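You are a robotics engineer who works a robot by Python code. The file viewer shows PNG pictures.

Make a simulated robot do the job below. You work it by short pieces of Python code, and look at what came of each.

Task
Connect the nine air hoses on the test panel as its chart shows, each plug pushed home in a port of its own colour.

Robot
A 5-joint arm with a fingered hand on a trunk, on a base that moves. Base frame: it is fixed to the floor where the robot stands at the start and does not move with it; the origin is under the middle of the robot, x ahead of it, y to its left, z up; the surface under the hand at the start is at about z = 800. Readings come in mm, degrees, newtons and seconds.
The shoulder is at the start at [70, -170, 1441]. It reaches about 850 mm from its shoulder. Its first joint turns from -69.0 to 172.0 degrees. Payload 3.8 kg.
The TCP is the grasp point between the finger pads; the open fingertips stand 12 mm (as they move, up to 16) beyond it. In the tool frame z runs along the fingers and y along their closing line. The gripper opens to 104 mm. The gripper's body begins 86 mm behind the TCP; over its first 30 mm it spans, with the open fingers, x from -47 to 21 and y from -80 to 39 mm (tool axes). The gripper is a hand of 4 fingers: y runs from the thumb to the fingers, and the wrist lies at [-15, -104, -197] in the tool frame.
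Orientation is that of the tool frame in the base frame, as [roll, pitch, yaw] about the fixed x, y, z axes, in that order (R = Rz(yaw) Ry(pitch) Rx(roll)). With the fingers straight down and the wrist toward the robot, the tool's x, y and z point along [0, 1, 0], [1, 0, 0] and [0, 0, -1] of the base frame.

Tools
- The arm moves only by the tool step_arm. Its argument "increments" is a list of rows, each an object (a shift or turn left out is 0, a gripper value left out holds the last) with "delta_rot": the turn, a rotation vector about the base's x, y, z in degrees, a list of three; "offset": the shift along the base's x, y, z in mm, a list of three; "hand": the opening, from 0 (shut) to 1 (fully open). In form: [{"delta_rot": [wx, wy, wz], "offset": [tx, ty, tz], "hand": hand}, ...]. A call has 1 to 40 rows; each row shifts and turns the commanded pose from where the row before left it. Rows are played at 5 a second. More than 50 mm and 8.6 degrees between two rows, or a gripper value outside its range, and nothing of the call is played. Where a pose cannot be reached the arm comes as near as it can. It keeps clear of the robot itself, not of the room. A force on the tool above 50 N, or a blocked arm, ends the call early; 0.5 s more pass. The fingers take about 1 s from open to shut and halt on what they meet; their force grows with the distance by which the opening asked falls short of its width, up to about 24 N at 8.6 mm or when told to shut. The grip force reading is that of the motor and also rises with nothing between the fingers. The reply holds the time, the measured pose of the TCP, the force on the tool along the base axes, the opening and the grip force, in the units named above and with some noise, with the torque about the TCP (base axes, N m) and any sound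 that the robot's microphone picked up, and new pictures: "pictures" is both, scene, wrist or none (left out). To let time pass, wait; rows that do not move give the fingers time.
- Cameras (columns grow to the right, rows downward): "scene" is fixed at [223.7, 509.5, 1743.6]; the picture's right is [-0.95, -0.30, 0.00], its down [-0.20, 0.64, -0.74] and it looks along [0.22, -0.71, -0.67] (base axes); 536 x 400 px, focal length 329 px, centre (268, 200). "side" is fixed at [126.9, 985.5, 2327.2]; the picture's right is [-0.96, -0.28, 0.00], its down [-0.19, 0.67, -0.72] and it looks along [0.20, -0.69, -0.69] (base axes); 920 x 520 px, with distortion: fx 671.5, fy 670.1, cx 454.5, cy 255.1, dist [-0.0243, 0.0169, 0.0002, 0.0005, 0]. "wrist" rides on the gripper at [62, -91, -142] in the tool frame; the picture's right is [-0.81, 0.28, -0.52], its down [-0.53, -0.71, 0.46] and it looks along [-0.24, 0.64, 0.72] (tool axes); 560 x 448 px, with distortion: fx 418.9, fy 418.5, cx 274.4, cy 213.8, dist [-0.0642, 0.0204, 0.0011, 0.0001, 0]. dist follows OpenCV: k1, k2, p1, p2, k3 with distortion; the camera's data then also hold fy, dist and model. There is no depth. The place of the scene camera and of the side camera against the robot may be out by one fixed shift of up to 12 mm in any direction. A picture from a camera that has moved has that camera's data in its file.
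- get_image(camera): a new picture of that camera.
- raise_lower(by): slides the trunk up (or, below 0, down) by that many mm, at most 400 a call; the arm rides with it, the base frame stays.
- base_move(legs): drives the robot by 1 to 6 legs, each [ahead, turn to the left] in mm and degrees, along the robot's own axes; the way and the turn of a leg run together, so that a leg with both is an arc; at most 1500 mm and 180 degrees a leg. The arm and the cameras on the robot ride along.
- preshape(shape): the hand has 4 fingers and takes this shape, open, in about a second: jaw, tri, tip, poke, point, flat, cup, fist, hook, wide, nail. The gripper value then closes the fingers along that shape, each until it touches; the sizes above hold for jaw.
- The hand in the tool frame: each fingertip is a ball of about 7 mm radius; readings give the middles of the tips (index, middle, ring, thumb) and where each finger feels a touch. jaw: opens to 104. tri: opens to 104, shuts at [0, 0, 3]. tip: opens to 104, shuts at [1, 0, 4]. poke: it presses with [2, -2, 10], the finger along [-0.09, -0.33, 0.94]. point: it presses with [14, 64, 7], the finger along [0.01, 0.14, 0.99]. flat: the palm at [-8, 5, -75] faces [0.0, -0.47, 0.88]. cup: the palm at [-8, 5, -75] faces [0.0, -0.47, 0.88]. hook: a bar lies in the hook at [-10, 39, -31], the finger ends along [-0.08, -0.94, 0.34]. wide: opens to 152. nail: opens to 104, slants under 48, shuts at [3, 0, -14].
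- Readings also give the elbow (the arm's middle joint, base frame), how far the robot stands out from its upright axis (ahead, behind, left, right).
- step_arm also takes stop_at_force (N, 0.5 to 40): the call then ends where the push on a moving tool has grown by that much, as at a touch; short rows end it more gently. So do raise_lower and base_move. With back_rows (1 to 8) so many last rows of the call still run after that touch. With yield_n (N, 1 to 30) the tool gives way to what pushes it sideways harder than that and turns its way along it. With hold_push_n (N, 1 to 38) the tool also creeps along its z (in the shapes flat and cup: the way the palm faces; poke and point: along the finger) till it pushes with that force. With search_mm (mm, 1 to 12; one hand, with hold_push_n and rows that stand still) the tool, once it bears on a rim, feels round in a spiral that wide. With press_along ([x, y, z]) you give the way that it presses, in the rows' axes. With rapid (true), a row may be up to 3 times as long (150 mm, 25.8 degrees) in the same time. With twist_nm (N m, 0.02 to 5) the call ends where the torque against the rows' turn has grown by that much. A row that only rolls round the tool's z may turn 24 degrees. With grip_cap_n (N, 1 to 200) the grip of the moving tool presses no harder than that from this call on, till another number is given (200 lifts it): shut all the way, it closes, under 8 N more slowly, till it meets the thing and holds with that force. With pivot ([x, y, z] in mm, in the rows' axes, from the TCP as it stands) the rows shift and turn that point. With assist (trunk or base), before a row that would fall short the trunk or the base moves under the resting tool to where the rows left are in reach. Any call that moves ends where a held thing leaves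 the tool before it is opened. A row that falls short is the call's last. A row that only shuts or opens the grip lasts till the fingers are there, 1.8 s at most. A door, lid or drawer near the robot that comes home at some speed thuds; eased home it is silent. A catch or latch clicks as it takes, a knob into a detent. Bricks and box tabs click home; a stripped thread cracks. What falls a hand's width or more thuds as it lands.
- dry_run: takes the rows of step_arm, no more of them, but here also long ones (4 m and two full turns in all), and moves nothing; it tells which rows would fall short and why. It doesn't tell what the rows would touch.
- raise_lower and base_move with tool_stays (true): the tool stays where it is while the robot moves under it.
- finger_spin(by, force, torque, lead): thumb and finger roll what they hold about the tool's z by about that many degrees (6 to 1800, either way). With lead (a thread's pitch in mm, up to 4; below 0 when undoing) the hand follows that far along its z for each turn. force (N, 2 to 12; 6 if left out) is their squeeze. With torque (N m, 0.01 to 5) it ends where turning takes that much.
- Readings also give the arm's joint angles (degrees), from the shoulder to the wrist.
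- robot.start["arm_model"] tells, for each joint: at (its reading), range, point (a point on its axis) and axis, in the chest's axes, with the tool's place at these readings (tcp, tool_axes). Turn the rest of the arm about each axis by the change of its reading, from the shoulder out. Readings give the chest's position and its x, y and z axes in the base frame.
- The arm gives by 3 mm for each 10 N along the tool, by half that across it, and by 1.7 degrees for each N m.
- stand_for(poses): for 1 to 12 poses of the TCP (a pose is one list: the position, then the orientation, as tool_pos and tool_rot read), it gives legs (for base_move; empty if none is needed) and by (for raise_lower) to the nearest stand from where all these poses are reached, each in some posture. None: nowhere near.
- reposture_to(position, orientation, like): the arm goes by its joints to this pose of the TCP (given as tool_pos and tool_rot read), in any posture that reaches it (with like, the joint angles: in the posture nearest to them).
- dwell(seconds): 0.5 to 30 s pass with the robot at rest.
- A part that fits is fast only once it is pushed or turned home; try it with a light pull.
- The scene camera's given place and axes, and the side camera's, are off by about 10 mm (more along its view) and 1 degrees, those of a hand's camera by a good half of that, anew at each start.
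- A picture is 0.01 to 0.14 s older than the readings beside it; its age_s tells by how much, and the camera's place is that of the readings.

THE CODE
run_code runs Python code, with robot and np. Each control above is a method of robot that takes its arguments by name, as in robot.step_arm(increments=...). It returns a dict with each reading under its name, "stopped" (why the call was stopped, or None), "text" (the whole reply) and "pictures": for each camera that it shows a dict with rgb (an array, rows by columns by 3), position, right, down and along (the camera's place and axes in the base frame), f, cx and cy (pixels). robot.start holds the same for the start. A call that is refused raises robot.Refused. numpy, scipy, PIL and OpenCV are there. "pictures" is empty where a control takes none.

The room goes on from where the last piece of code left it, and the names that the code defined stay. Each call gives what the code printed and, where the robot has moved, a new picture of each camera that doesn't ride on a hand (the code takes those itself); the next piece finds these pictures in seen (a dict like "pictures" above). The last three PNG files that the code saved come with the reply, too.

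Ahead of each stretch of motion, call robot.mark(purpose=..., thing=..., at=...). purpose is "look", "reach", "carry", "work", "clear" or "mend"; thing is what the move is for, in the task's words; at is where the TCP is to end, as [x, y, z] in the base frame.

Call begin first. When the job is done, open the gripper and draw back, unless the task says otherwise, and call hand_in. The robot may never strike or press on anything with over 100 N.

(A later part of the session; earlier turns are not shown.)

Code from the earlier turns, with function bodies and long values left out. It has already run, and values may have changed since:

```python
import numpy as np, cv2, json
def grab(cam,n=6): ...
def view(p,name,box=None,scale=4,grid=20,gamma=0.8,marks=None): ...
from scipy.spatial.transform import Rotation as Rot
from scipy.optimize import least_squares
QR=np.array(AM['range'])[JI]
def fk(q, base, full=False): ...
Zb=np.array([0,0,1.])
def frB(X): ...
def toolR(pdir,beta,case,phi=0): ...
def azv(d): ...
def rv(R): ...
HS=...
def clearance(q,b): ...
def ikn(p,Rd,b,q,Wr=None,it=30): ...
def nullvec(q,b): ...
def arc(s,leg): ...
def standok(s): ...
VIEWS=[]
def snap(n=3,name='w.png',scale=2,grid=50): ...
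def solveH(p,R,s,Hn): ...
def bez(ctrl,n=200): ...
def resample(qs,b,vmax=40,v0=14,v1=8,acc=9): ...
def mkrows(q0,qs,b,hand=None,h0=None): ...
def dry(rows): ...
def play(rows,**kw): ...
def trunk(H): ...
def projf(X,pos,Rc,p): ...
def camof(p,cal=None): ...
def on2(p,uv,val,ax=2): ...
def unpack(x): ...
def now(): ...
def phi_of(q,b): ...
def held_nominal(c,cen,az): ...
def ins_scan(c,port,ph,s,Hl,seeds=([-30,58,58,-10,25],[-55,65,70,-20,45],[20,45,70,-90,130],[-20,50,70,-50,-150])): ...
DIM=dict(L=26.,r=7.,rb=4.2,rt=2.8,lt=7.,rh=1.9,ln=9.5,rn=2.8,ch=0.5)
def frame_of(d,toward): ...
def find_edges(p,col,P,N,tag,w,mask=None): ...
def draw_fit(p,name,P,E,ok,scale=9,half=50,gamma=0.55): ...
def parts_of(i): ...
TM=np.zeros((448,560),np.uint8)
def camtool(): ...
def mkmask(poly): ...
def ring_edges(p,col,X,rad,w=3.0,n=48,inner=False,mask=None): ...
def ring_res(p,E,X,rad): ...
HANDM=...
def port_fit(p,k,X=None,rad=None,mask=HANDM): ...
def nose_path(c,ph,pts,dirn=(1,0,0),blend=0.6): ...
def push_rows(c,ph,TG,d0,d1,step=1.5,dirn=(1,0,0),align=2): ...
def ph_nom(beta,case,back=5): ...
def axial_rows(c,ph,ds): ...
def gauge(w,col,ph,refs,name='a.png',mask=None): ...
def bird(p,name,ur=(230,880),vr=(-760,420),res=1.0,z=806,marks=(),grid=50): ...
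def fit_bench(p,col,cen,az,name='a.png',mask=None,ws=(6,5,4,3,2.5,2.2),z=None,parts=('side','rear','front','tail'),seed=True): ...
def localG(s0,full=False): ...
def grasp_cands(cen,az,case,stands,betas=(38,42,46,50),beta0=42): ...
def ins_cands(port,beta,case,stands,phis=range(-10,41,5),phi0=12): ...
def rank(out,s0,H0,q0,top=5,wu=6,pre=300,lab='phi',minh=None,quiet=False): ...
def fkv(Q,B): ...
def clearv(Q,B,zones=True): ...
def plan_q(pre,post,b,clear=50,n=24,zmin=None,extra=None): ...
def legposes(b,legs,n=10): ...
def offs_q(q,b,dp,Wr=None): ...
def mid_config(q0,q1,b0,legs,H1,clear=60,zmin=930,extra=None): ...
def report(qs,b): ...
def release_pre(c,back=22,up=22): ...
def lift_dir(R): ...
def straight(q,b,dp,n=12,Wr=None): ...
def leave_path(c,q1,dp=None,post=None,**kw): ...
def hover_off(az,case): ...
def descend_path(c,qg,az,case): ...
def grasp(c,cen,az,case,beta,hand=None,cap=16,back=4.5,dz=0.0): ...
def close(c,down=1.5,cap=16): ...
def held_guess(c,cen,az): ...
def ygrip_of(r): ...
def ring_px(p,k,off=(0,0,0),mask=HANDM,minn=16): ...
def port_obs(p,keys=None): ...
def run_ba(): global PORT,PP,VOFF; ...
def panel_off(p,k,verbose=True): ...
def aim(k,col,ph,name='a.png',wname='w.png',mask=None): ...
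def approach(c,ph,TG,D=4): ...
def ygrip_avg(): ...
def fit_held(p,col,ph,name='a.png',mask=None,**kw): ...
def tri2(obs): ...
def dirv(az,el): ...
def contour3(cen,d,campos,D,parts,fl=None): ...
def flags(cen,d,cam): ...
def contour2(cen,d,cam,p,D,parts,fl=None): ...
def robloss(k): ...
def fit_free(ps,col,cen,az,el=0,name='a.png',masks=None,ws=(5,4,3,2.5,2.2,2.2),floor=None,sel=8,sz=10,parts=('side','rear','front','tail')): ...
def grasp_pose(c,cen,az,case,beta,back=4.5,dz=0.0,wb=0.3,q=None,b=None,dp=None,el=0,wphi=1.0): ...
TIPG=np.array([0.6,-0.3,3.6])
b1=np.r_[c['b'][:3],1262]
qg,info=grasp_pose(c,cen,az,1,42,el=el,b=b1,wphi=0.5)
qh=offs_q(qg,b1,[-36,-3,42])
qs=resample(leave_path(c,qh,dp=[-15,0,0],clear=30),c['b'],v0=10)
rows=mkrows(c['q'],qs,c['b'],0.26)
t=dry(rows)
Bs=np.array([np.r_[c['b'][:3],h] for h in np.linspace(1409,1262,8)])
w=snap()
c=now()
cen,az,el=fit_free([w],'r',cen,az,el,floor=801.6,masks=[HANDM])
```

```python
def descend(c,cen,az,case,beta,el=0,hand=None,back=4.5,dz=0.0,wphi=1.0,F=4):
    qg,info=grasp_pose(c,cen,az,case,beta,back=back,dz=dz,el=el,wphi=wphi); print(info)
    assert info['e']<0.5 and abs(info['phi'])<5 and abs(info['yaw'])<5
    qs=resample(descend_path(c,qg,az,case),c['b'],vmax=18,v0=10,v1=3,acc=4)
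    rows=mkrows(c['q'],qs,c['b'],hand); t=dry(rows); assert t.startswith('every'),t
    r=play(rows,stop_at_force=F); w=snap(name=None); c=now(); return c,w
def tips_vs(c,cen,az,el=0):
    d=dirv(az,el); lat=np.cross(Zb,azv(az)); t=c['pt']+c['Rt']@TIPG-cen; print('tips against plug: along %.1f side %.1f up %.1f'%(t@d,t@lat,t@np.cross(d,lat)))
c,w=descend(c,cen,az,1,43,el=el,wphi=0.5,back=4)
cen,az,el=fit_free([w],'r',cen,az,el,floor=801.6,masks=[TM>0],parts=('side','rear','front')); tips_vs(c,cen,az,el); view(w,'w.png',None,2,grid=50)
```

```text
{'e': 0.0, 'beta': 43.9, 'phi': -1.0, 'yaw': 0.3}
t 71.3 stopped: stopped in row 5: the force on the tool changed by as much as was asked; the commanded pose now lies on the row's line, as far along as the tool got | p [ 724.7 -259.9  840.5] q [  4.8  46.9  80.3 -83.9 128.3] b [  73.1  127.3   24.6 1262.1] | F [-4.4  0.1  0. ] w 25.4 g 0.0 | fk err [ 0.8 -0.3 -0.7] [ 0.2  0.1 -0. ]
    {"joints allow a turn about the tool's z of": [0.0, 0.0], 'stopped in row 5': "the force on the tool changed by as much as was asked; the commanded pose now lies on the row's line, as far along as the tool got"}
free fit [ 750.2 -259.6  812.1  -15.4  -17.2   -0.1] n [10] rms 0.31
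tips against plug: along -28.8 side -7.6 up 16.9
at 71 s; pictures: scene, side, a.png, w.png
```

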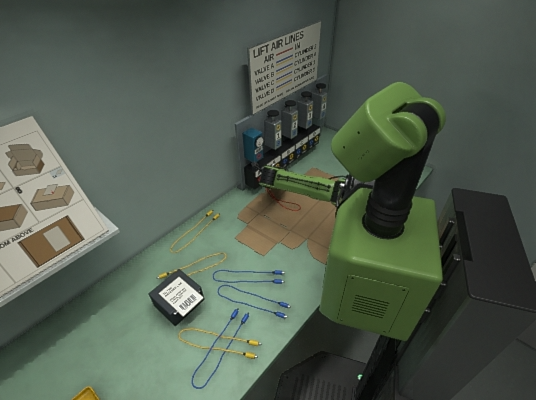

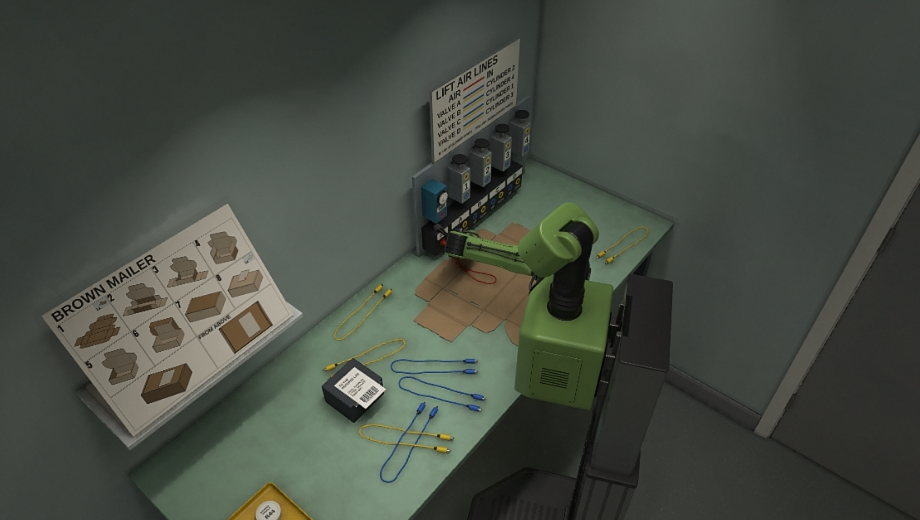

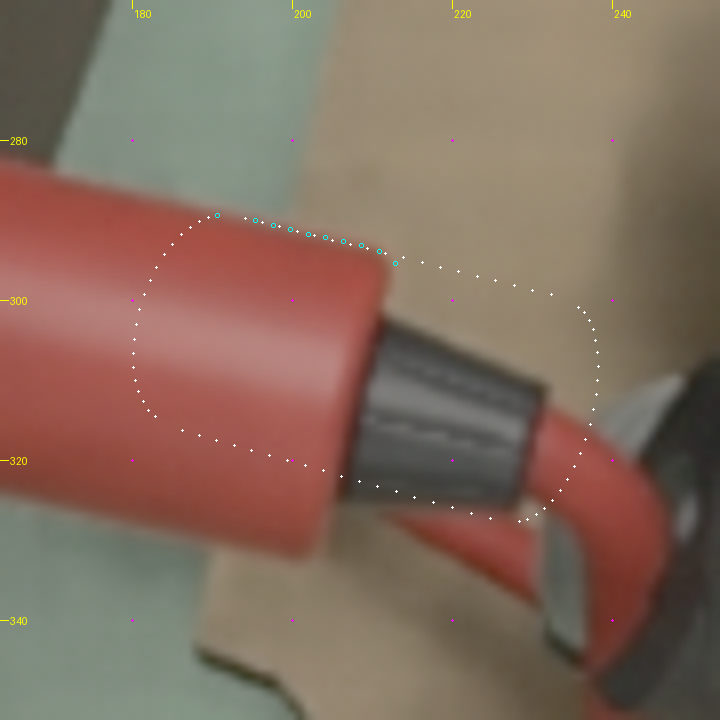

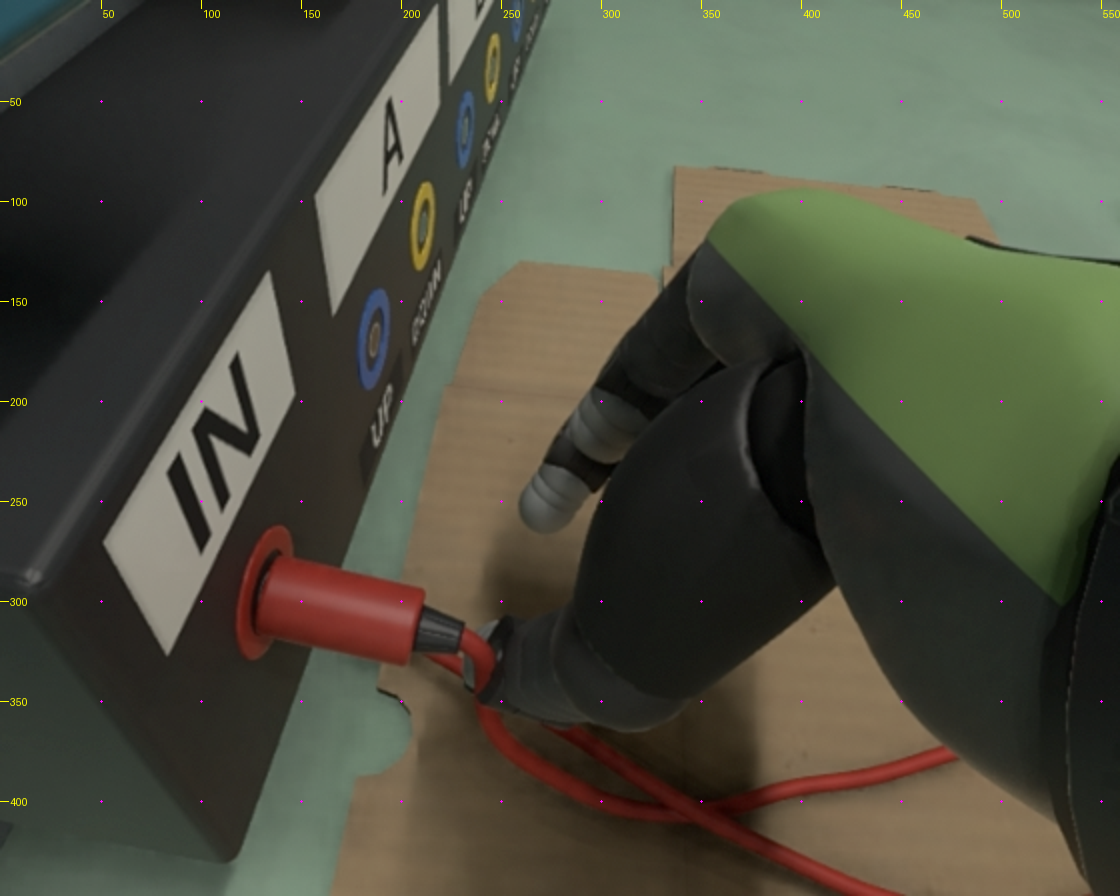

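```python
sd=grab('side',8); sc=grab('scene',8)
view(sd,'a.png',(420,215,530,300),10,grid=10,gamma=0.6); view(sc,'b.png',(240,160,330,230),11,grid=10,gamma=0.6)
print(c['pt'],[ (c['pt']+c['Rt']@x[:3]).round() for x in HS[:4]])
print(on2(w,(215,329),812),on2(w,(232,337),815),on2(w,(341,403),810))
```

```text
[ 724.165 -260.907  839.663] [array([ 712., -283.,  864.]), array([ 693., -287.,  907.]), array([ 714., -227.,  871.]), array([ 700., -211.,  907.])]
[ 744.806 -249.164  812.   ] [ 735.661 -245.137  815.   ] [ 682.766 -225.068  810.   ]
at 71 s; pictures: a.png, b.png
```

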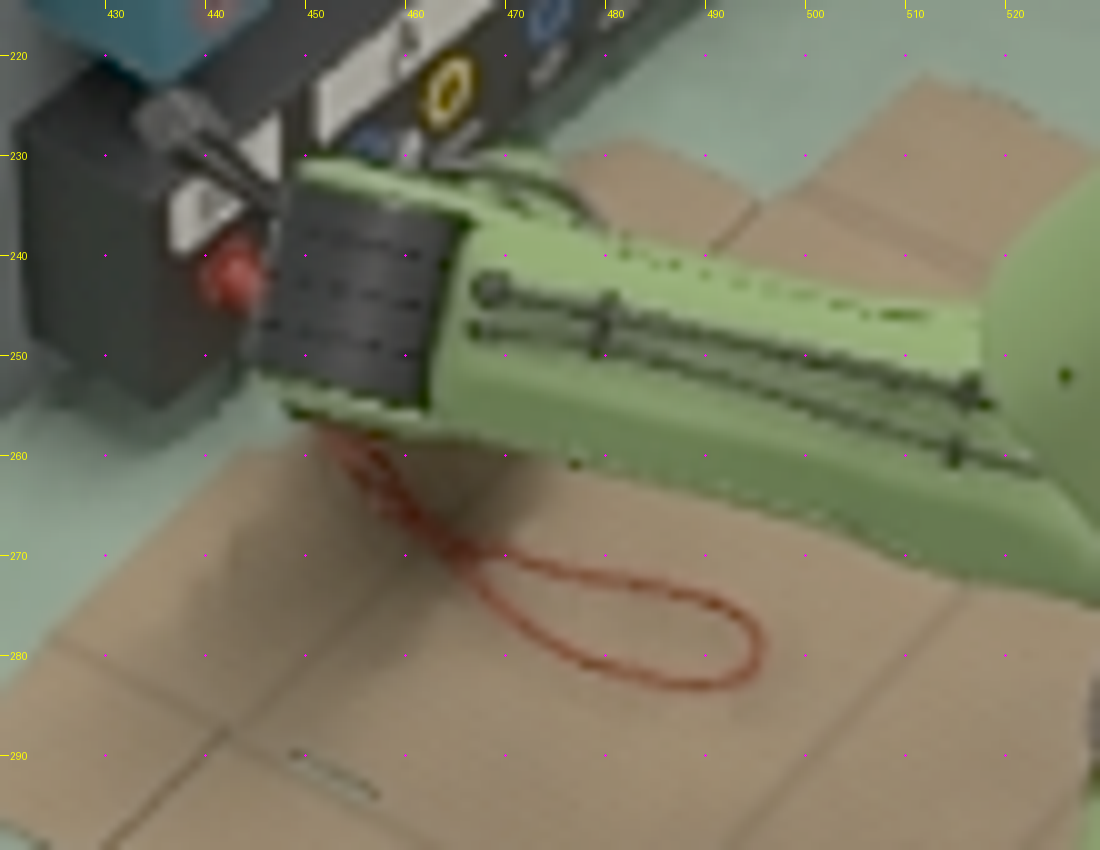

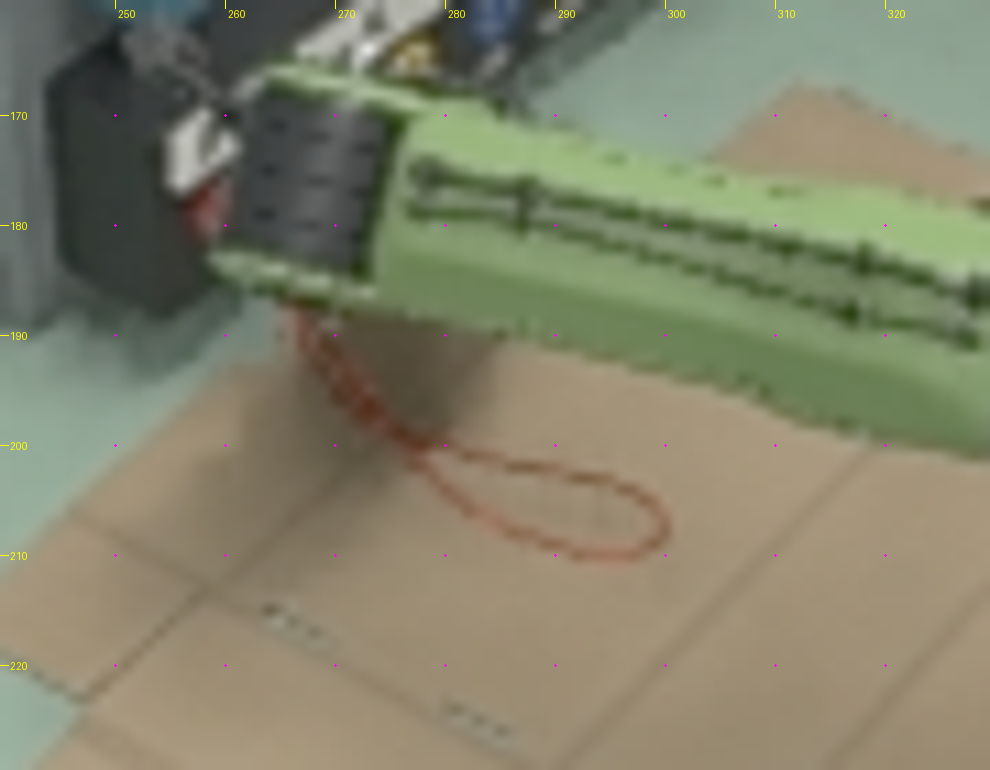

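```python
qs=resample(straight(c['q'],c['b'],[-30,-6,0]),c['b'],vmax=14,v0=8,v1=6,acc=4); rows=mkrows(c['q'],qs,c['b']); t=dry(rows); assert t.startswith('every'),t
r=play(rows); w=snap(); c=now(); view(w,'a.png',(60,260,260,400),5,grid=20,gamma=0.55)
```

```text
t 73.1 stopped: None | p [ 695.9 -268.8  842.2] q [ -2.1  49.1  86.7 -86.8 133.3] b [  73.6  127.3   24.6 1262.1] | F [-0.3 -0.8 -0.6] w 26.1 g 0.1 | fk err [ 1.  -2.1  0.7] [ 0.1  0.1 -0. ]
    {"joints allow a turn about the tool's z of": [0.0, 0.0]}
at 73 s; pictures: scene, side, w.png, a.png
```

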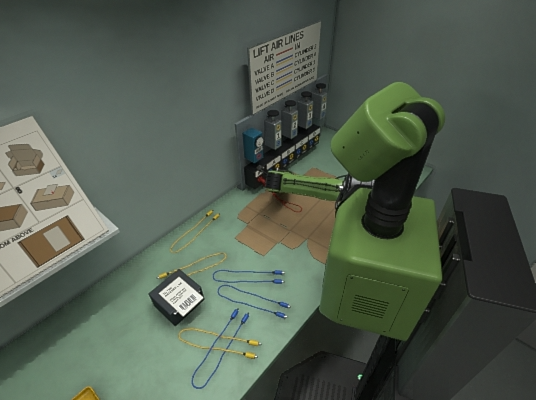

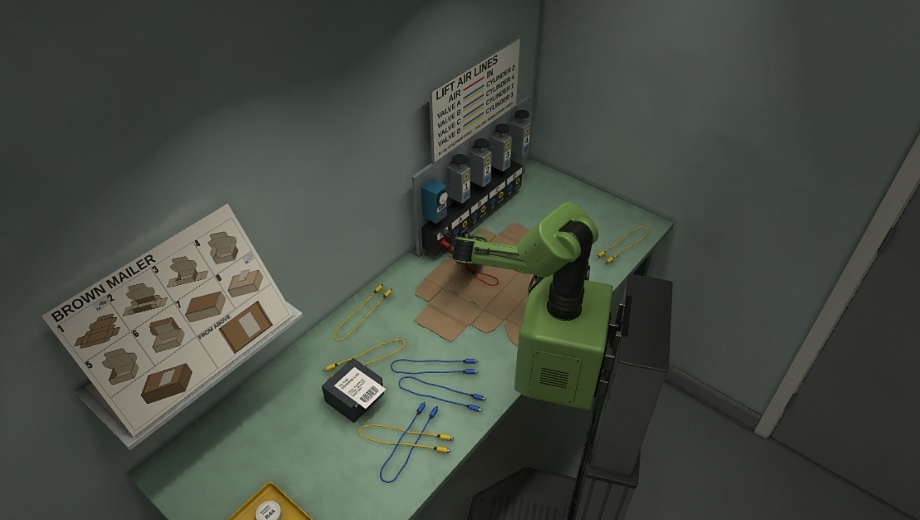

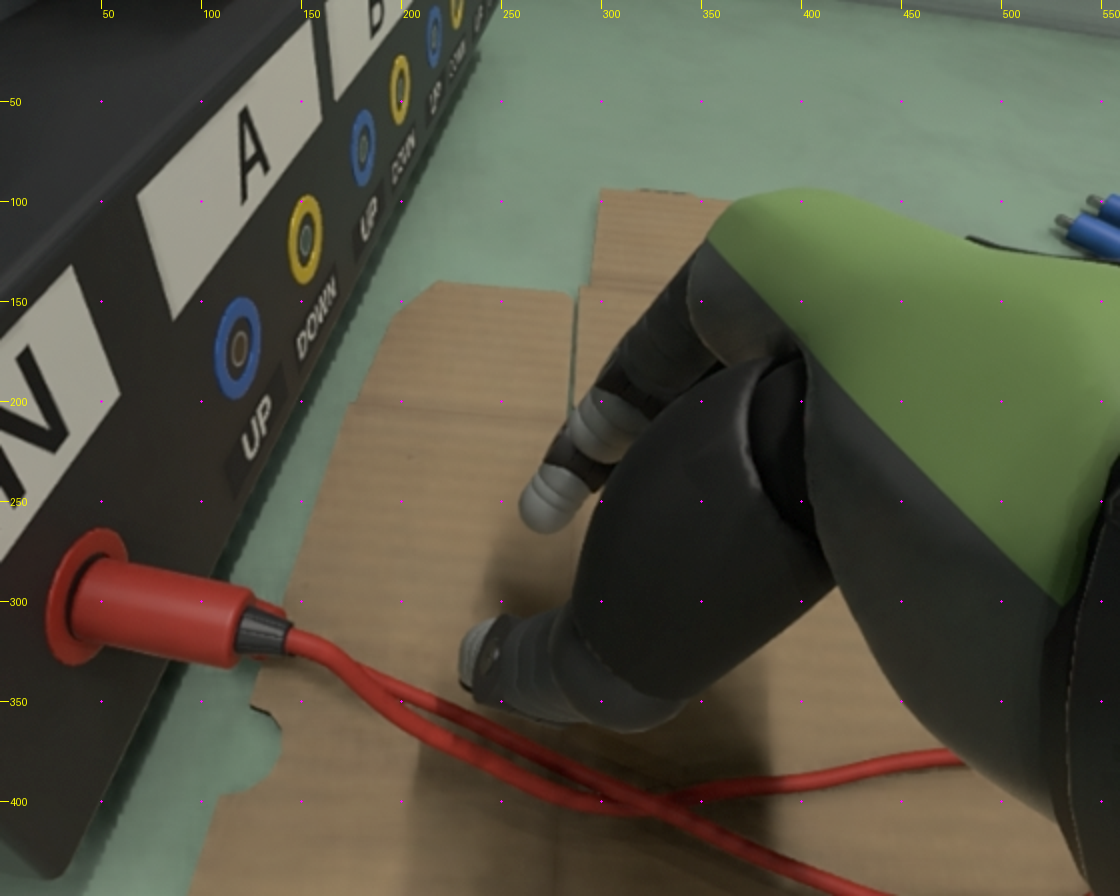

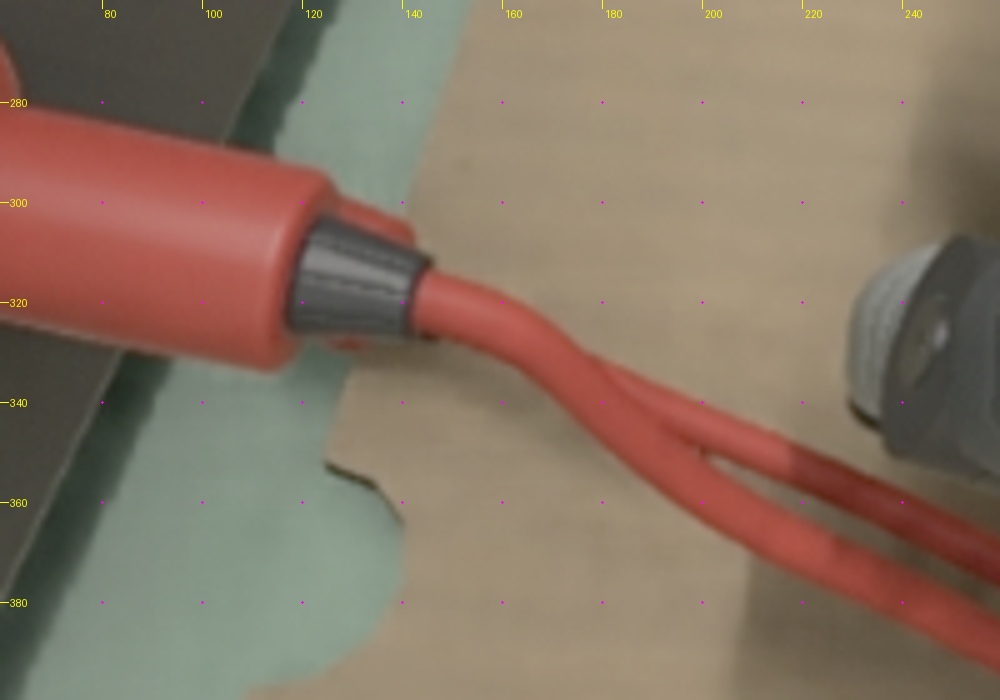

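```python
sd=grab('side',8); wprev=VIEWS[-2]
for z in(807,809,811): print(z,'rear',on2(w,(135.5,316.5),z).round(1),'hose',on2(w,[(180,333.5),(200,342.5),(240,359),(320,399),(400,436)],z).round().tolist())
print('IN strand',[on2(w,uv,z).round().tolist() for uv,z in(((143,319),871),((165,327),866),((200,357),845),((250,385),820),((300,401),806),((400,388),804),((470,378),804))])
view(sd,'a.png',(420,215,530,300),10,grid=10,gamma=0.6)
def capsule_d(C,a,b_):
    a=np.array(a,float);b_=np.array(b_,float); t=np.clip((C[:,:3]-a)@(b_-a)/((b_-a)@(b_-a)),0,1); return np.linalg.norm(C[:,:3]-a-t[:,None]*(b_-a),axis=1)-C[:,3]
HS2=np.r_[HS,[[0,-20,3,8],[1.5,-27,-15,10],[4.5,-39,-55,16],[0,20,3,7],[2,24,-10,8],[6,29,-50,10]]]
def vsIN(q,b):
    p,R=fk(q,b); C=np.c_[p+HS2[:,:3]@R.T,HS2[:,3]]; d1=capsule_d(C,[767,-227.5,871],[742,-227.5,871])-7; d2=capsule_d(C,[742,-227.5,871],[724,-227.5,870])-3
    d3=np.minimum(capsule_d(C,[724,-227,869],[706,-222,845]),capsule_d(C,[706,-222,845],[685,-224,806]))-2
    d4=np.linalg.norm(np.maximum(np.maximum(np.array([767.5,-712,833])-C[:,:3],C[:,:3]-[870,-194,924]),0),axis=1)-C[:,3]
    return [(round(d.min()),int(d.argmin())) for d in(d1,d2,d3,d4)]
cen=np.array([766.,-259,807.5])
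for az_ in(-22,-12):
  for H in(1262,1220,1180,1150):
    b=np.r_[c['b'][:3],H]; qg,info=grasp_pose(c,cen,az_,1,42,b=b,dz=2,wphi=0.7); print(az_,H,qg.round(),info,vsIN(qg,b))
```

```text
807 rear [ 758.4 -261.3  807. ] hose [[734.0, -256.0, 807.0], [723.0, -253.0, 807.0], [703.0, -248.0, 807.0], [664.0, -235.0, 807.0], [629.0, -224.0, 807.0]]
809 rear [ 757.7 -260.2  809. ] hose [[734.0, -255.0, 809.0], [723.0, -252.0, 809.0], [703.0, -247.0, 809.0], [665.0, -234.0, 809.0], [630.0, -223.0, 809.0]]
811 rear [ 756.9 -259.1  811. ] hose [[733.0, -254.0, 811.0], [723.0, -251.0, 811.0], [703.0, -246.0, 811.0], [665.0, -233.0, 811.0], [630.0, -222.0, 811.0]]
IN strand [[732.0, -226.0, 871.0], [726.0, -227.0, 866.0], [715.0, -228.0, 845.0], [696.0, -231.0, 820.0], [673.0, -233.0, 806.0], [626.0, -247.0, 804.0], [591.0, -257.0, 804.0]]
-22 1262 [ 18.  41.  63. -80. 135.] {'e': 0.01, 'beta': 59.3, 'phi': -9.1, 'yaw': 1.1} [(-13, 16), (-8, 16), (6, 16), (-3, 15)]
-22 1220 [ 16.  44.  71. -86. 137.] {'e': 0.01, 'beta': 56.6, 'phi': -7.4, 'yaw': 1.3} [(-10, 16), (-6, 16), (5, 8), (-2, 15)]
-22 1180 [ 14.  47.  78. -91. 138.] {'e': 0.01, 'beta': 53.9, 'phi': -5.9, 'yaw': 1.4} [(-7, 16), (-3, 16), (4, 8), (-1, 15)]
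-22 1150 [ 14.  49.  83. -94. 138.] {'e': 0.01, 'beta': 51.8, 'phi': -4.9, 'yaw': 1.5} [(-5, 16), (-1, 16), (3, 8), (0, 15)]
-12 1262 [ 11.  43.  68. -73. 133.] {'e': 0.01, 'beta': 56.2, 'phi': -6.6, 'yaw': 1.1} [(-12, 16), (-9, 16), (-2, 16), (3, 15)]
-12 1220 [  8.  47.  77. -79. 135.] {'e': 0.01, 'beta': 53.1, 'phi': -4.7, 'yaw': 1.1} [(-7, 16), (-5, 16), (-1, 16), (4, 15)]
-12 1180 [  6.  50.  84. -83. 138.] {'e': 0.0, 'beta': 49.7, 'phi': -3.1, 'yaw': 0.9} [(-3, 16), (-2, 16), (0, 16), (5, 15)]
-12 1150 [  5.  52.  88. -86. 140.] {'e': 0.0, 'beta': 47.1, 'phi': -2.0, 'yaw': 0.7} [(0, 16), (1, 16), (1, 16), (6, 15)]
at 73 s; pictures: a.png
```

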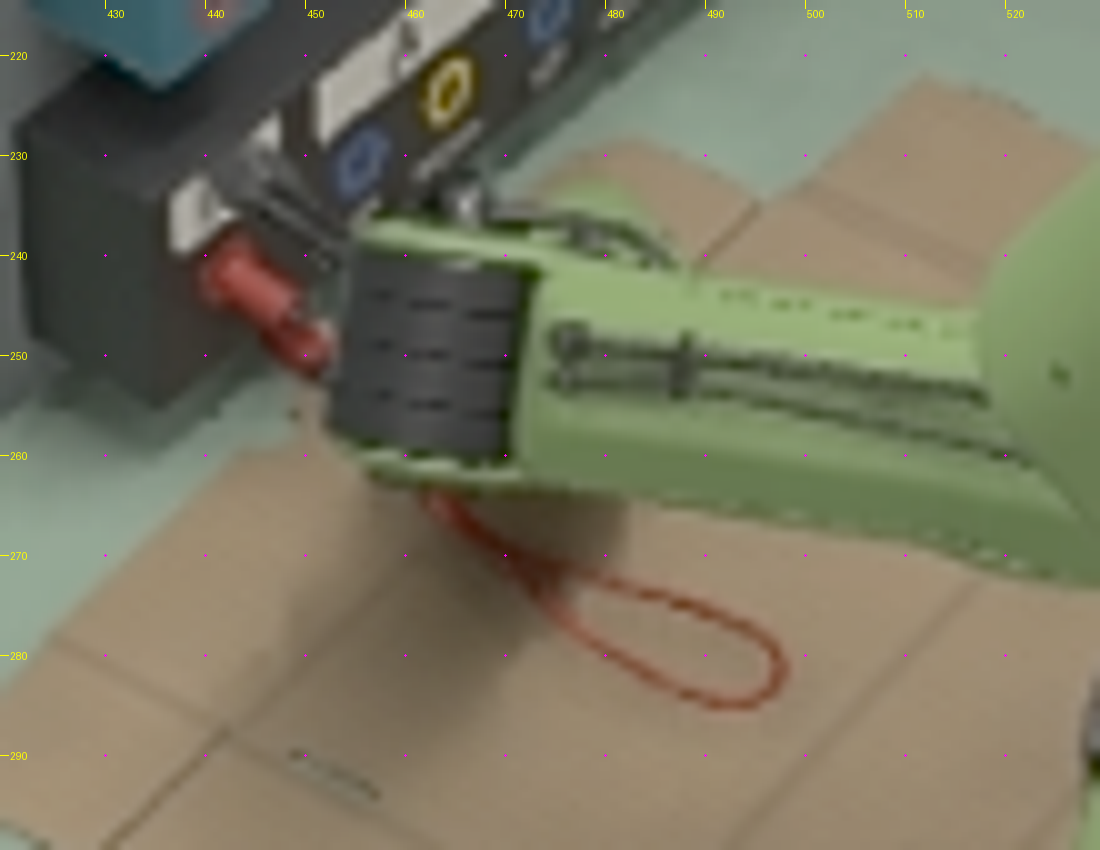

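```python
cen=np.array([770.,-264.3,807.]); az=-16.; outs=[]
for d in(-100,-50,0,50,90):
  for t in(-25,-20,-15,-10,-5,0,8,16):
    s=arc(c['b'],(d,t))
    if not standok(s): continue
    for be in(38,):
        for Hh,qq,br in solveH(cen-4*azv(az)+[0,0,2]-toolR(azv(az),be,1)@TIPG,toolR(azv(az),be,1),s,1262):
            if br or qq[2]<28 or Hh<1160 or (np.minimum(qq-QR[:,0],QR[:,1]-qq)<6).any(): continue
            b=np.r_[s,Hh]; ia=ins_cands('AIR',be,1,s[None],phis=range(-10,41,5))
            print(d,t,b.round(),qq.round(),vsIN(qq,b),nullvec(qq,b)[:3].round(2),[(int(x[1]),x[3]) for x in ia])
```

```text
0 8 [  74.  127.   33. 1165.] [-11.  61.  86. -83. 165.] [(4, 16), (3, 3), (1, 3), (4, 15)] [-0.08 -0.08  0.11] []
at 73 s; pictures: none, as the robot has not moved
```

```python
HS3=np.array([[0,7,3,7.5],[2,13,-10,8],[4,21,-25,9],[6,28,-50,10],[8,32,-72,14],[0,-8,3,8],[1.5,-16,-12,10],[3,-25,-33,11],[4.5,-35,-55,16],[6,-43,-75,19],*HS[4:]],float)
def vs3(q,b):
    p,R=fk(q,b); C=np.c_[p+HS3[:,:3]@R.T,HS3[:,3]]; d1=np.minimum(capsule_d(C,[767,-227.5,871],[742,-227.5,871])-7,capsule_d(C,[742,-227.5,871],[724,-227.5,870])-3)
    d3=np.minimum(capsule_d(C,[724,-227,869],[715,-228,845]),capsule_d(C,[715,-228,845],[680,-232,806]))-2
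    d4=np.linalg.norm(np.maximum(np.maximum(np.array([767.5,-712,833])-C[:,:3],C[:,:3]-[870,-194,924]),0),axis=1)-C[:,3]; d5=C[2:,2]-C[2:,3]-802; d5[3:5]=99
    return [(round(d.min()),int(d.argmin())) for d in(d1,d3,d4,d5)]
b=c['b']
for tp in([742,-243,811.5],[735,-241,811.5],[765,-245,810]):
  for az_,be in((20,50),(35,50),(35,60),(50,55),(20,40),(35,40)):
    d=azv(az_); Rd=toolR(d,be,1); q,e,er=ikn(np.array(tp)-Rd@TIPG,Rd,b,c['q'],np.array([d*0.1,np.cross(d,Zb),Zb])); R=fk(q,b)[1]
    print(tp,az_,be,q.round(),round(e,1),'phi',round(np.degrees(np.arcsin(-R[2,1]))),vs3(q,b))
```

```text
[742, -243, 811.5] 20 50 [-11.  52.  80. -46. 130.] 0.0 phi -1 [(11, 8), (-11, 7), (22, 1), (24, 9)]
[742, -243, 811.5] 35 50 [-15.  55.  76. -28. 124.] 0.0 phi -5 [(17, 8), (-8, 7), (18, 1), (24, 9)]
[742, -243, 811.5] 35 60 [-11.  54.  79. -41. 112.] 0.0 phi -10 [(12, 8), (-12, 7), (16, 2), (27, 5)]
[742, -243, 811.5] 50 55 [-16.  57.  72. -15. 111.] 0.0 phi -12 [(21, 8), (-4, 7), (13, 2), (24, 5)]
[742, -243, 811.5] 20 40 [-15.  54.  78. -34. 144.] 0.0 phi 7 [(16, 8), (-10, 7), (24, 1), (13, 9)]
[742, -243, 811.5] 35 40 [-16.  56.  72. -15. 135.] 0.0 phi 2 [(22, 8), (-3, 7), (20, 2), (14, 9)]
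[735, -241, 811.5] 20 50 [-12.  53.  82. -46. 132.] 0.0 phi 0 [(17, 8), (-8, 7), (29, 1), (24, 9)]
[735, -241, 811.5] 35 50 [-17.  56.  78. -29. 126.] 0.0 phi -4 [(22, 8), (-7, 7), (25, 1), (24, 9)]
[735, -241, 811.5] 35 60 [-13.  54.  81. -41. 114.] 0.0 phi -9 [(18, 8), (-8, 7), (23, 2), (27, 5)]
[735, -241, 811.5] 50 55 [-18.  58.  74. -16. 113.] 0.0 phi -11 [(26, 8), (-3, 7), (19, 2), (25, 5)]
[735, -241, 811.5] 20 40 [-17.  54.  80. -34. 146.] 0.0 phi 8 [(22, 8), (-7, 7), (31, 0), (13, 9)]
[735, -241, 811.5] 35 40 [-18.  57.  73. -16. 137.] 0.0 phi 3 [(27, 7), (-3, 7), (27, 1), (14, 9)]
[765, -245, 810] 20 50 [ -4.  49.  74. -44. 124.] 0.0 phi -1 [(-4, 8), (-14, 8), (1, 2), (22, 9)]
[765, -245, 810] 35 50 [ -8.  52.  71. -26. 117.] 0.0 phi -7 [(1, 8), (-12, 8), (-4, 2), (23, 9)]
[765, -245, 810] 35 60 [ -5.  51.  73. -39. 106.] 0.0 phi -11 [(-3, 8), (-15, 8), (-7, 2), (25, 5)]
[765, -245, 810] 50 55 [ -9.  53.  66. -13. 104.] 0.0 phi -15 [(8, 8), (-5, 8), (-9, 2), (21, 5)]
[765, -245, 810] 20 40 [ -8.  51.  72. -32. 137.] 0.0 phi 6 [(0, 8), (-13, 8), (5, 2), (12, 9)]
[765, -245, 810] 35 40 [-10.  52.  66. -14. 127.] 0.0 phi -1 [(9, 8), (-4, 8), (-2, 2), (13, 9)]
at 73 s; pictures: none, as the robot has not moved
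```

```python
def tip_q(c,tp,az_,be,q,wphi=0.15):
    d=azv(az_); Rd=toolR(d,be,1); R=Rd
    for i in range(2): q,e,er=ikn(np.array(tp)-R@TIPG-c['dp'],Rd,c['b'],q,np.array([d*wphi,np.cross(d,Zb),Zb])); R=fk(q,c['b'])[1]
    return q
q1=tip_q(c,[712,-275,838],45,46,c['q']); q2=tip_q(c,[738,-248,832],50,44,q1); q3=tip_q(c,[745,-241,822],50,44,q2); q4=tip_q(c,[745,-241,810.5],50,44,q3)
qs=resample(bez([c['q'],q1,q1,q2,q3,q3,q4]),b,vmax=30,v0=12,v1=3,acc=6)
for q in qs: print(fk(q,b)[0].round(),q.round(),vs3(q,b))
print(np.degrees(np.arcsin(-fk(q4,b)[1][2,1])))
rows=mkrows(c['q'],qs,b,0.03); t=dry(rows); print(t)
```

```text
[ 698. -271.  841.] [ -3.  50.  86. -84. 134.] [(25, 7), (19, 6), (59, 5), (55, 0)]
[ 703. -277.  840.] [ -4.  51.  86. -80. 134.] [(25, 7), (22, 6), (54, 5), (53, 0)]
[ 709. -283.  839.] [ -6.  52.  85. -75. 135.] [(27, 8), (26, 7), (49, 5), (52, 0)]
[ 715. -290.  838.] [ -9.  54.  84. -69. 136.] [(28, 8), (29, 8), (43, 5), (51, 0)]
[ 721. -295.  837.] [-11.  55.  83. -63. 137.] [(30, 8), (32, 8), (37, 0), (50, 0)]
[ 726. -298.  837.] [-13.  57.  82. -56. 138.] [(33, 8), (35, 8), (31, 0), (49, 9)]
[ 729. -300.  837.] [-15.  58.  81. -50. 138.] [(37, 8), (38, 8), (28, 0), (48, 9)]
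[ 731. -300.  837.] [-18.  60.  80. -44. 139.] [(39, 8), (41, 8), (25, 0), (47, 9)]
[ 732. -298.  837.] [-20.  61.  79. -37. 140.] [(42, 8), (42, 7), (23, 0), (46, 9)]
[ 732. -294.  837.] [-22.  63.  77. -31. 140.] [(43, 7), (42, 7), (23, 0), (45, 9)]
[ 730. -290.  837.] [-24.  64.  76. -25. 140.] [(42, 7), (39, 6), (24, 0), (45, 9)]
[ 728. -283.  837.] [-25.  65.  75. -18. 140.] [(41, 6), (34, 6), (26, 0), (44, 9)]
[ 726. -276.  836.] [-25.  65.  73. -12. 138.] [(36, 6), (28, 6), (28, 0), (43, 9)]
[ 727. -266.  835.] [-24.  64.  71.  -6. 134.] [(31, 6), (19, 6), (27, 0), (40, 9)]
[ 732. -255.  831.] [-21.  61.  69.  -3. 128.] [(26, 6), (10, 6), (21, 0), (36, 9)]
[ 738. -247.  827.] [-18.  59.  68.  -2. 124.] [(21, 7), (6, 6), (16, 1), (32, 9)]
[ 741. -243.  821.] [-16.  57.  66.  -2. 120.] [(21, 7), (1, 7), (13, 1), (26, 9)]
[ 742. -242.  815.] [-15.  56.  65.  -1. 119.] [(25, 8), (-2, 7), (13, 2), (20, 9)]
[ 742. -242.  813.] [-14.  55.  64.  -1. 118.] [(26, 8), (-2, 7), (13, 2), (18, 9)]
-7.74287332739816
every row is in reach
at 73 s; pictures: scene, side
```

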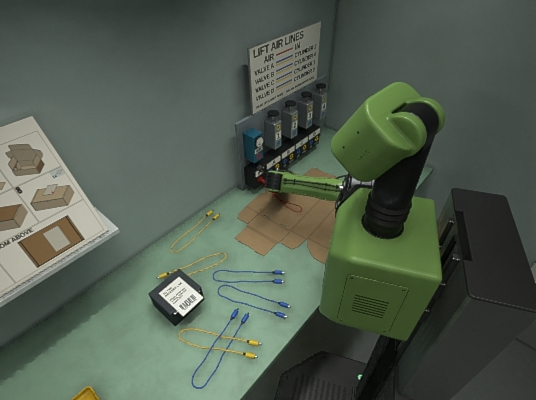

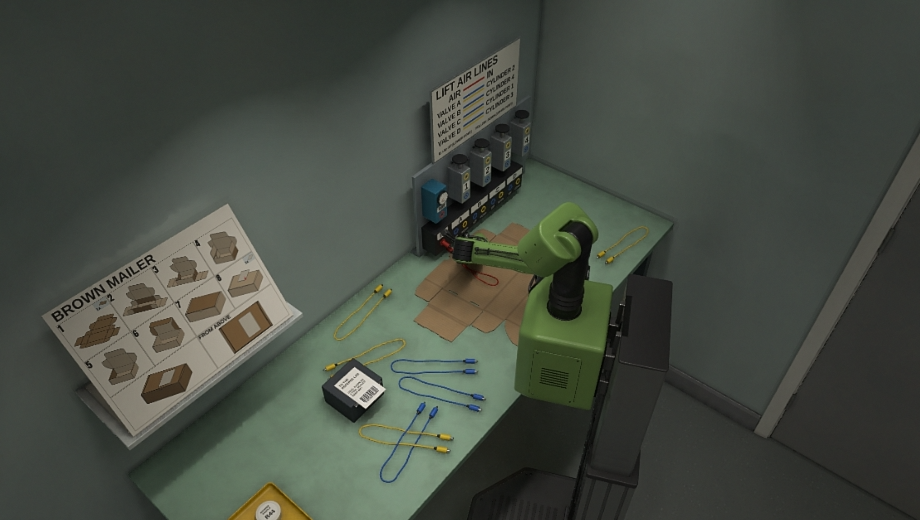

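```python
def cart_path(q0,q1,b,vias=(),blend=0.8,n=60):
    p0,Ra=fk(q0,b); p1,Rb_=fk(q1,b); Pp=bez([p0]+[np.array(v,float) for v in vias]+[p1],n); w_=rv(Rb_@Ra.T); q=np.array(q0,float); qs=[q]
    for i,p in enumerate(Pp[1:]):
        t=min(1,(i+1)/((n-1)*blend)); q,_,_=ikn(p,Rot.from_rotvec(w_*t).as_matrix()@Ra,b,q); qs.append(q)
    qs=np.array(qs); return qs+np.linspace(0,1,n)[:,None]**2*(q1-qs[-1])
q3=tip_q(c,[745,-241,827],50,44,q2)
qs=resample(cart_path(c['q'],q3,b,[[712,-278,840],[735,-256,836]]),b,vmax=40,v0=14,v1=8); print([vs3(q,b)[1][0] for q in qs],[vs3(q,b)[0][0] for q in qs])
rows=mkrows(c['q'],qs,b,0.03); t=dry(rows); assert t.startswith('every'),t
r=play(rows); c=now(); w=snap(name='a.png')
q4=tip_q(c,[745,-241,809.5],50,44,c['q']); qs=resample(cart_path(c['q'],q4,c['b']),c['b'],vmax=6,v0=5,v1=2,acc=2); rows=mkrows(c['q'],qs,c['b']); t=dry(rows); assert t.startswith('every'),t
r=play(rows,stop_at_force=2.5); c=now(); w=snap(); print(c['pt']+c['Rt']@TIPG)
```

```text
[18, 18, 18, 17, 16, 15, 14, 12, 10, 9, 8, 7, 4, 3] [26, 26, 27, 27, 27, 26, 25, 24, 23, 22, 21, 21, 18, 14]
t 77.1 stopped: None | p [ 741.6 -242.9  830.2] q [-17.8  58.8  68.5  -2.8 123.2] b [  73.6  127.3   24.6 1262.1] | F [-0.5  0.3  0.4] w 2.9 g 0.1 | fk err [ 0.4 -1.1 -0.2] [-0.1  0.1  0.2]
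    {"joints allow a turn about the tool's z of": [0.0, 0.0]}
t 78.8 stopped: stopped in row 6: the force on the tool changed by as much as was asked; the commanded pose now lies on the row's line, as far along as the tool got | p [ 745.2 -243.2  817.1] q [-14.6  55.7  64.9  -1.  118.2] b [  73.4  127.4   24.6 1262.1] | F [0.  0.4 1. ] w 1.8 g 0.0 | fk err [ 1.4 -0.8 -0.2] [ 0.  -0.1 -0.1]
    {'touch': [None, None, None, [-6.1, -10.8, 10.8]], "joints allow a turn about the tool's z of": [0.0, 0.0], 'stopped in row 6': "the force on the tool changed by as much as was asked; the commanded pose now lies on the row's line, as far along as the tool got"}
[ 746.023 -242.183  814.136]
at 79 s; pictures: scene, side, a.png, w.png
```

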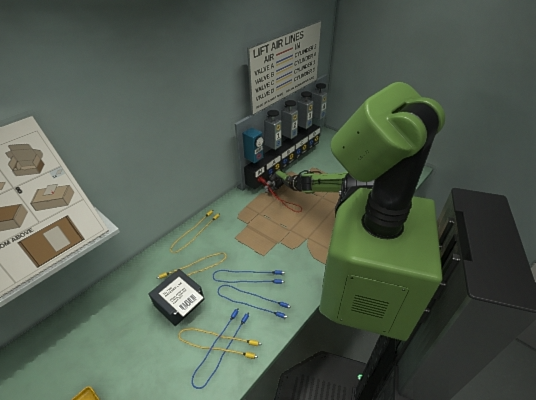

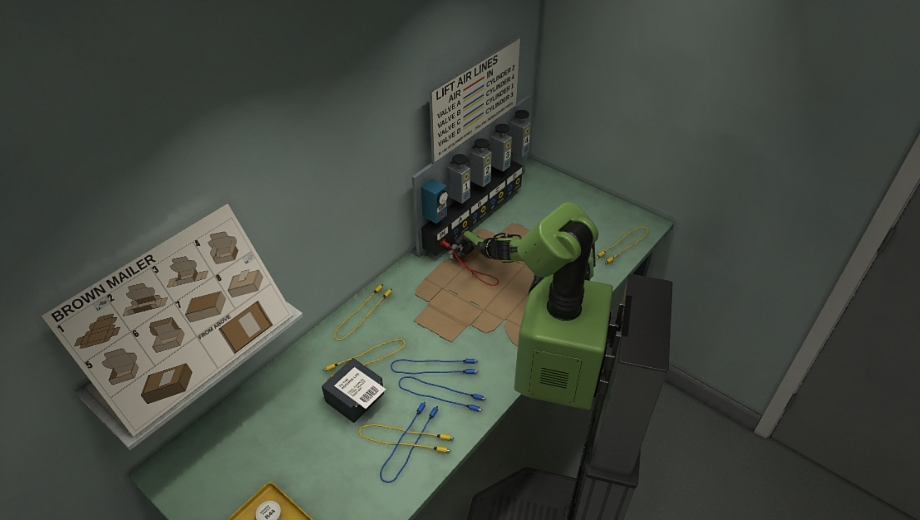

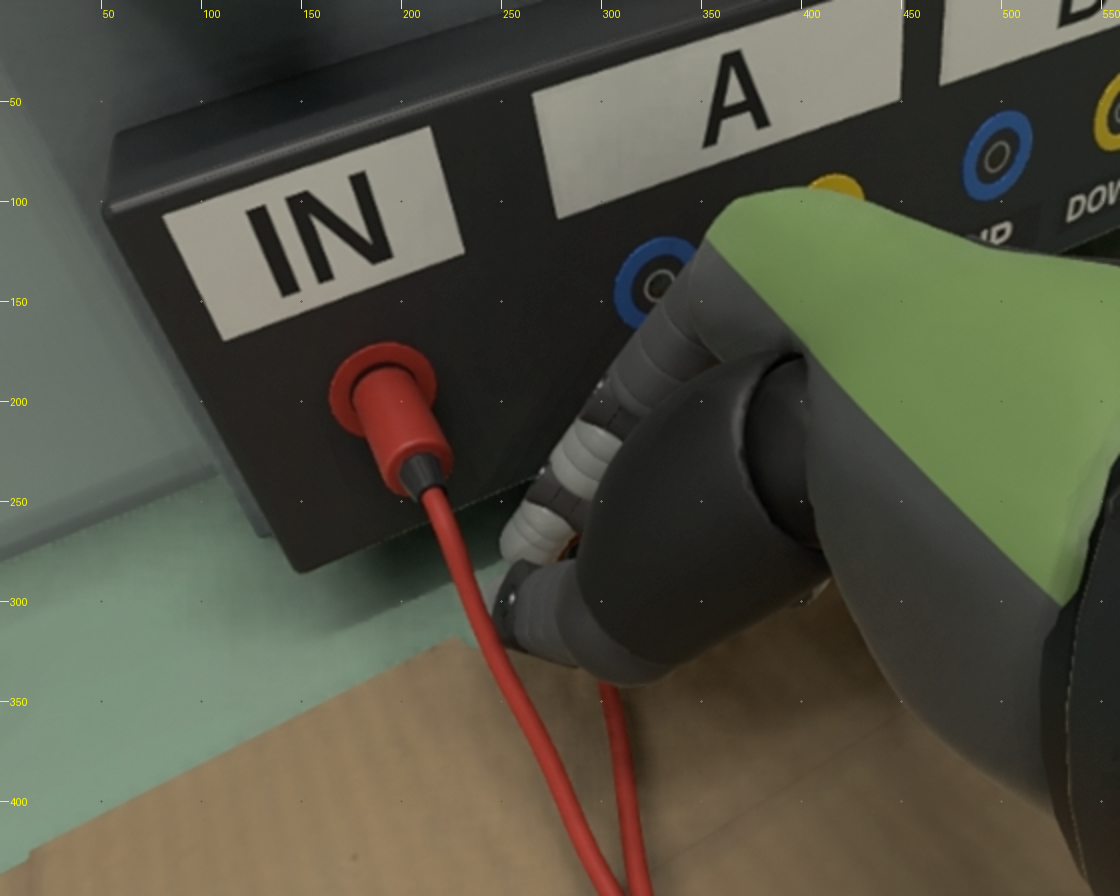

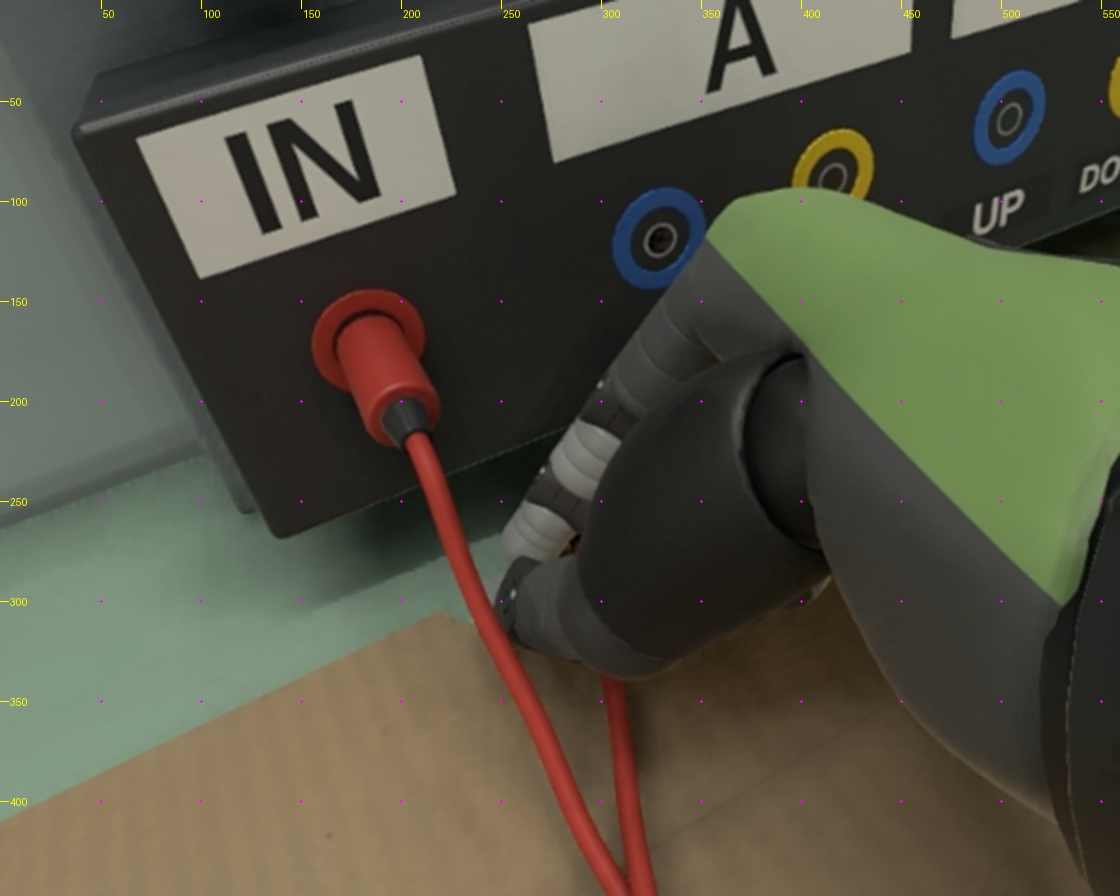

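```python
p0,R_=fk(c['q'],c['b']); d=azv(50); Wr=np.array([d,np.cross(d,Zb),Zb*0.15]); q=c['q']; qs=[q]
for dp in bez([[0,0,0],[-2,-3,2.2],[-8,-25,1.5],[-45,-60,1.3],[-75,-85,1.3]],40)[1:]:
    q,_,_=ikn(p0+dp,R_,c['b'],q,Wr); qs.append(q)
qs=resample(qs,c['b'],vmax=12,v0=4,v1=6,acc=3); print([round((fk(q,c['b'])[0]+fk(q,c['b'])[1]@[-6.1,-10.8,10.8])[2],1) for q in [c['q']]+list(qs)],qs[-1])
rows=mkrows(c['q'],qs,c['b']); t=dry(rows); assert t.startswith('every'),t
r=play(rows,stop_at_force=3); c=now(); w=snap()
sd=grab('side',8); view(sd,'a.png',(420,215,530,300),10,grid=10,gamma=0.6)
```

```text
[np.float64(804.0), np.float64(804.8), np.float64(805.2), np.float64(805.4), np.float64(805.5), np.float64(805.5), np.float64(805.5), np.float64(805.5), np.float64(805.4), np.float64(805.4), np.float64(805.4), np.float64(805.4), np.float64(805.3), np.float64(805.3), np.float64(805.3), np.float64(805.3)] [-22.579  60.82   44.793  33.375 119.562]
t 83.9 stopped: None | p [ 669.2 -328.1  817.3] q [-22.6  60.9  44.8  33.3 119.8] b [  73.6  127.3   24.6 1262.1] | F [ 0.6 -0.5 -0.3] w 3.2 g 0.0 | fk err [-0.2 -0.  -1.8] [ 0.1  0.2 -0. ]
    {"joints allow a turn about the tool's z of": [20.0, 0.0]}
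at 84 s; pictures: scene, side, w.png, a.png
```

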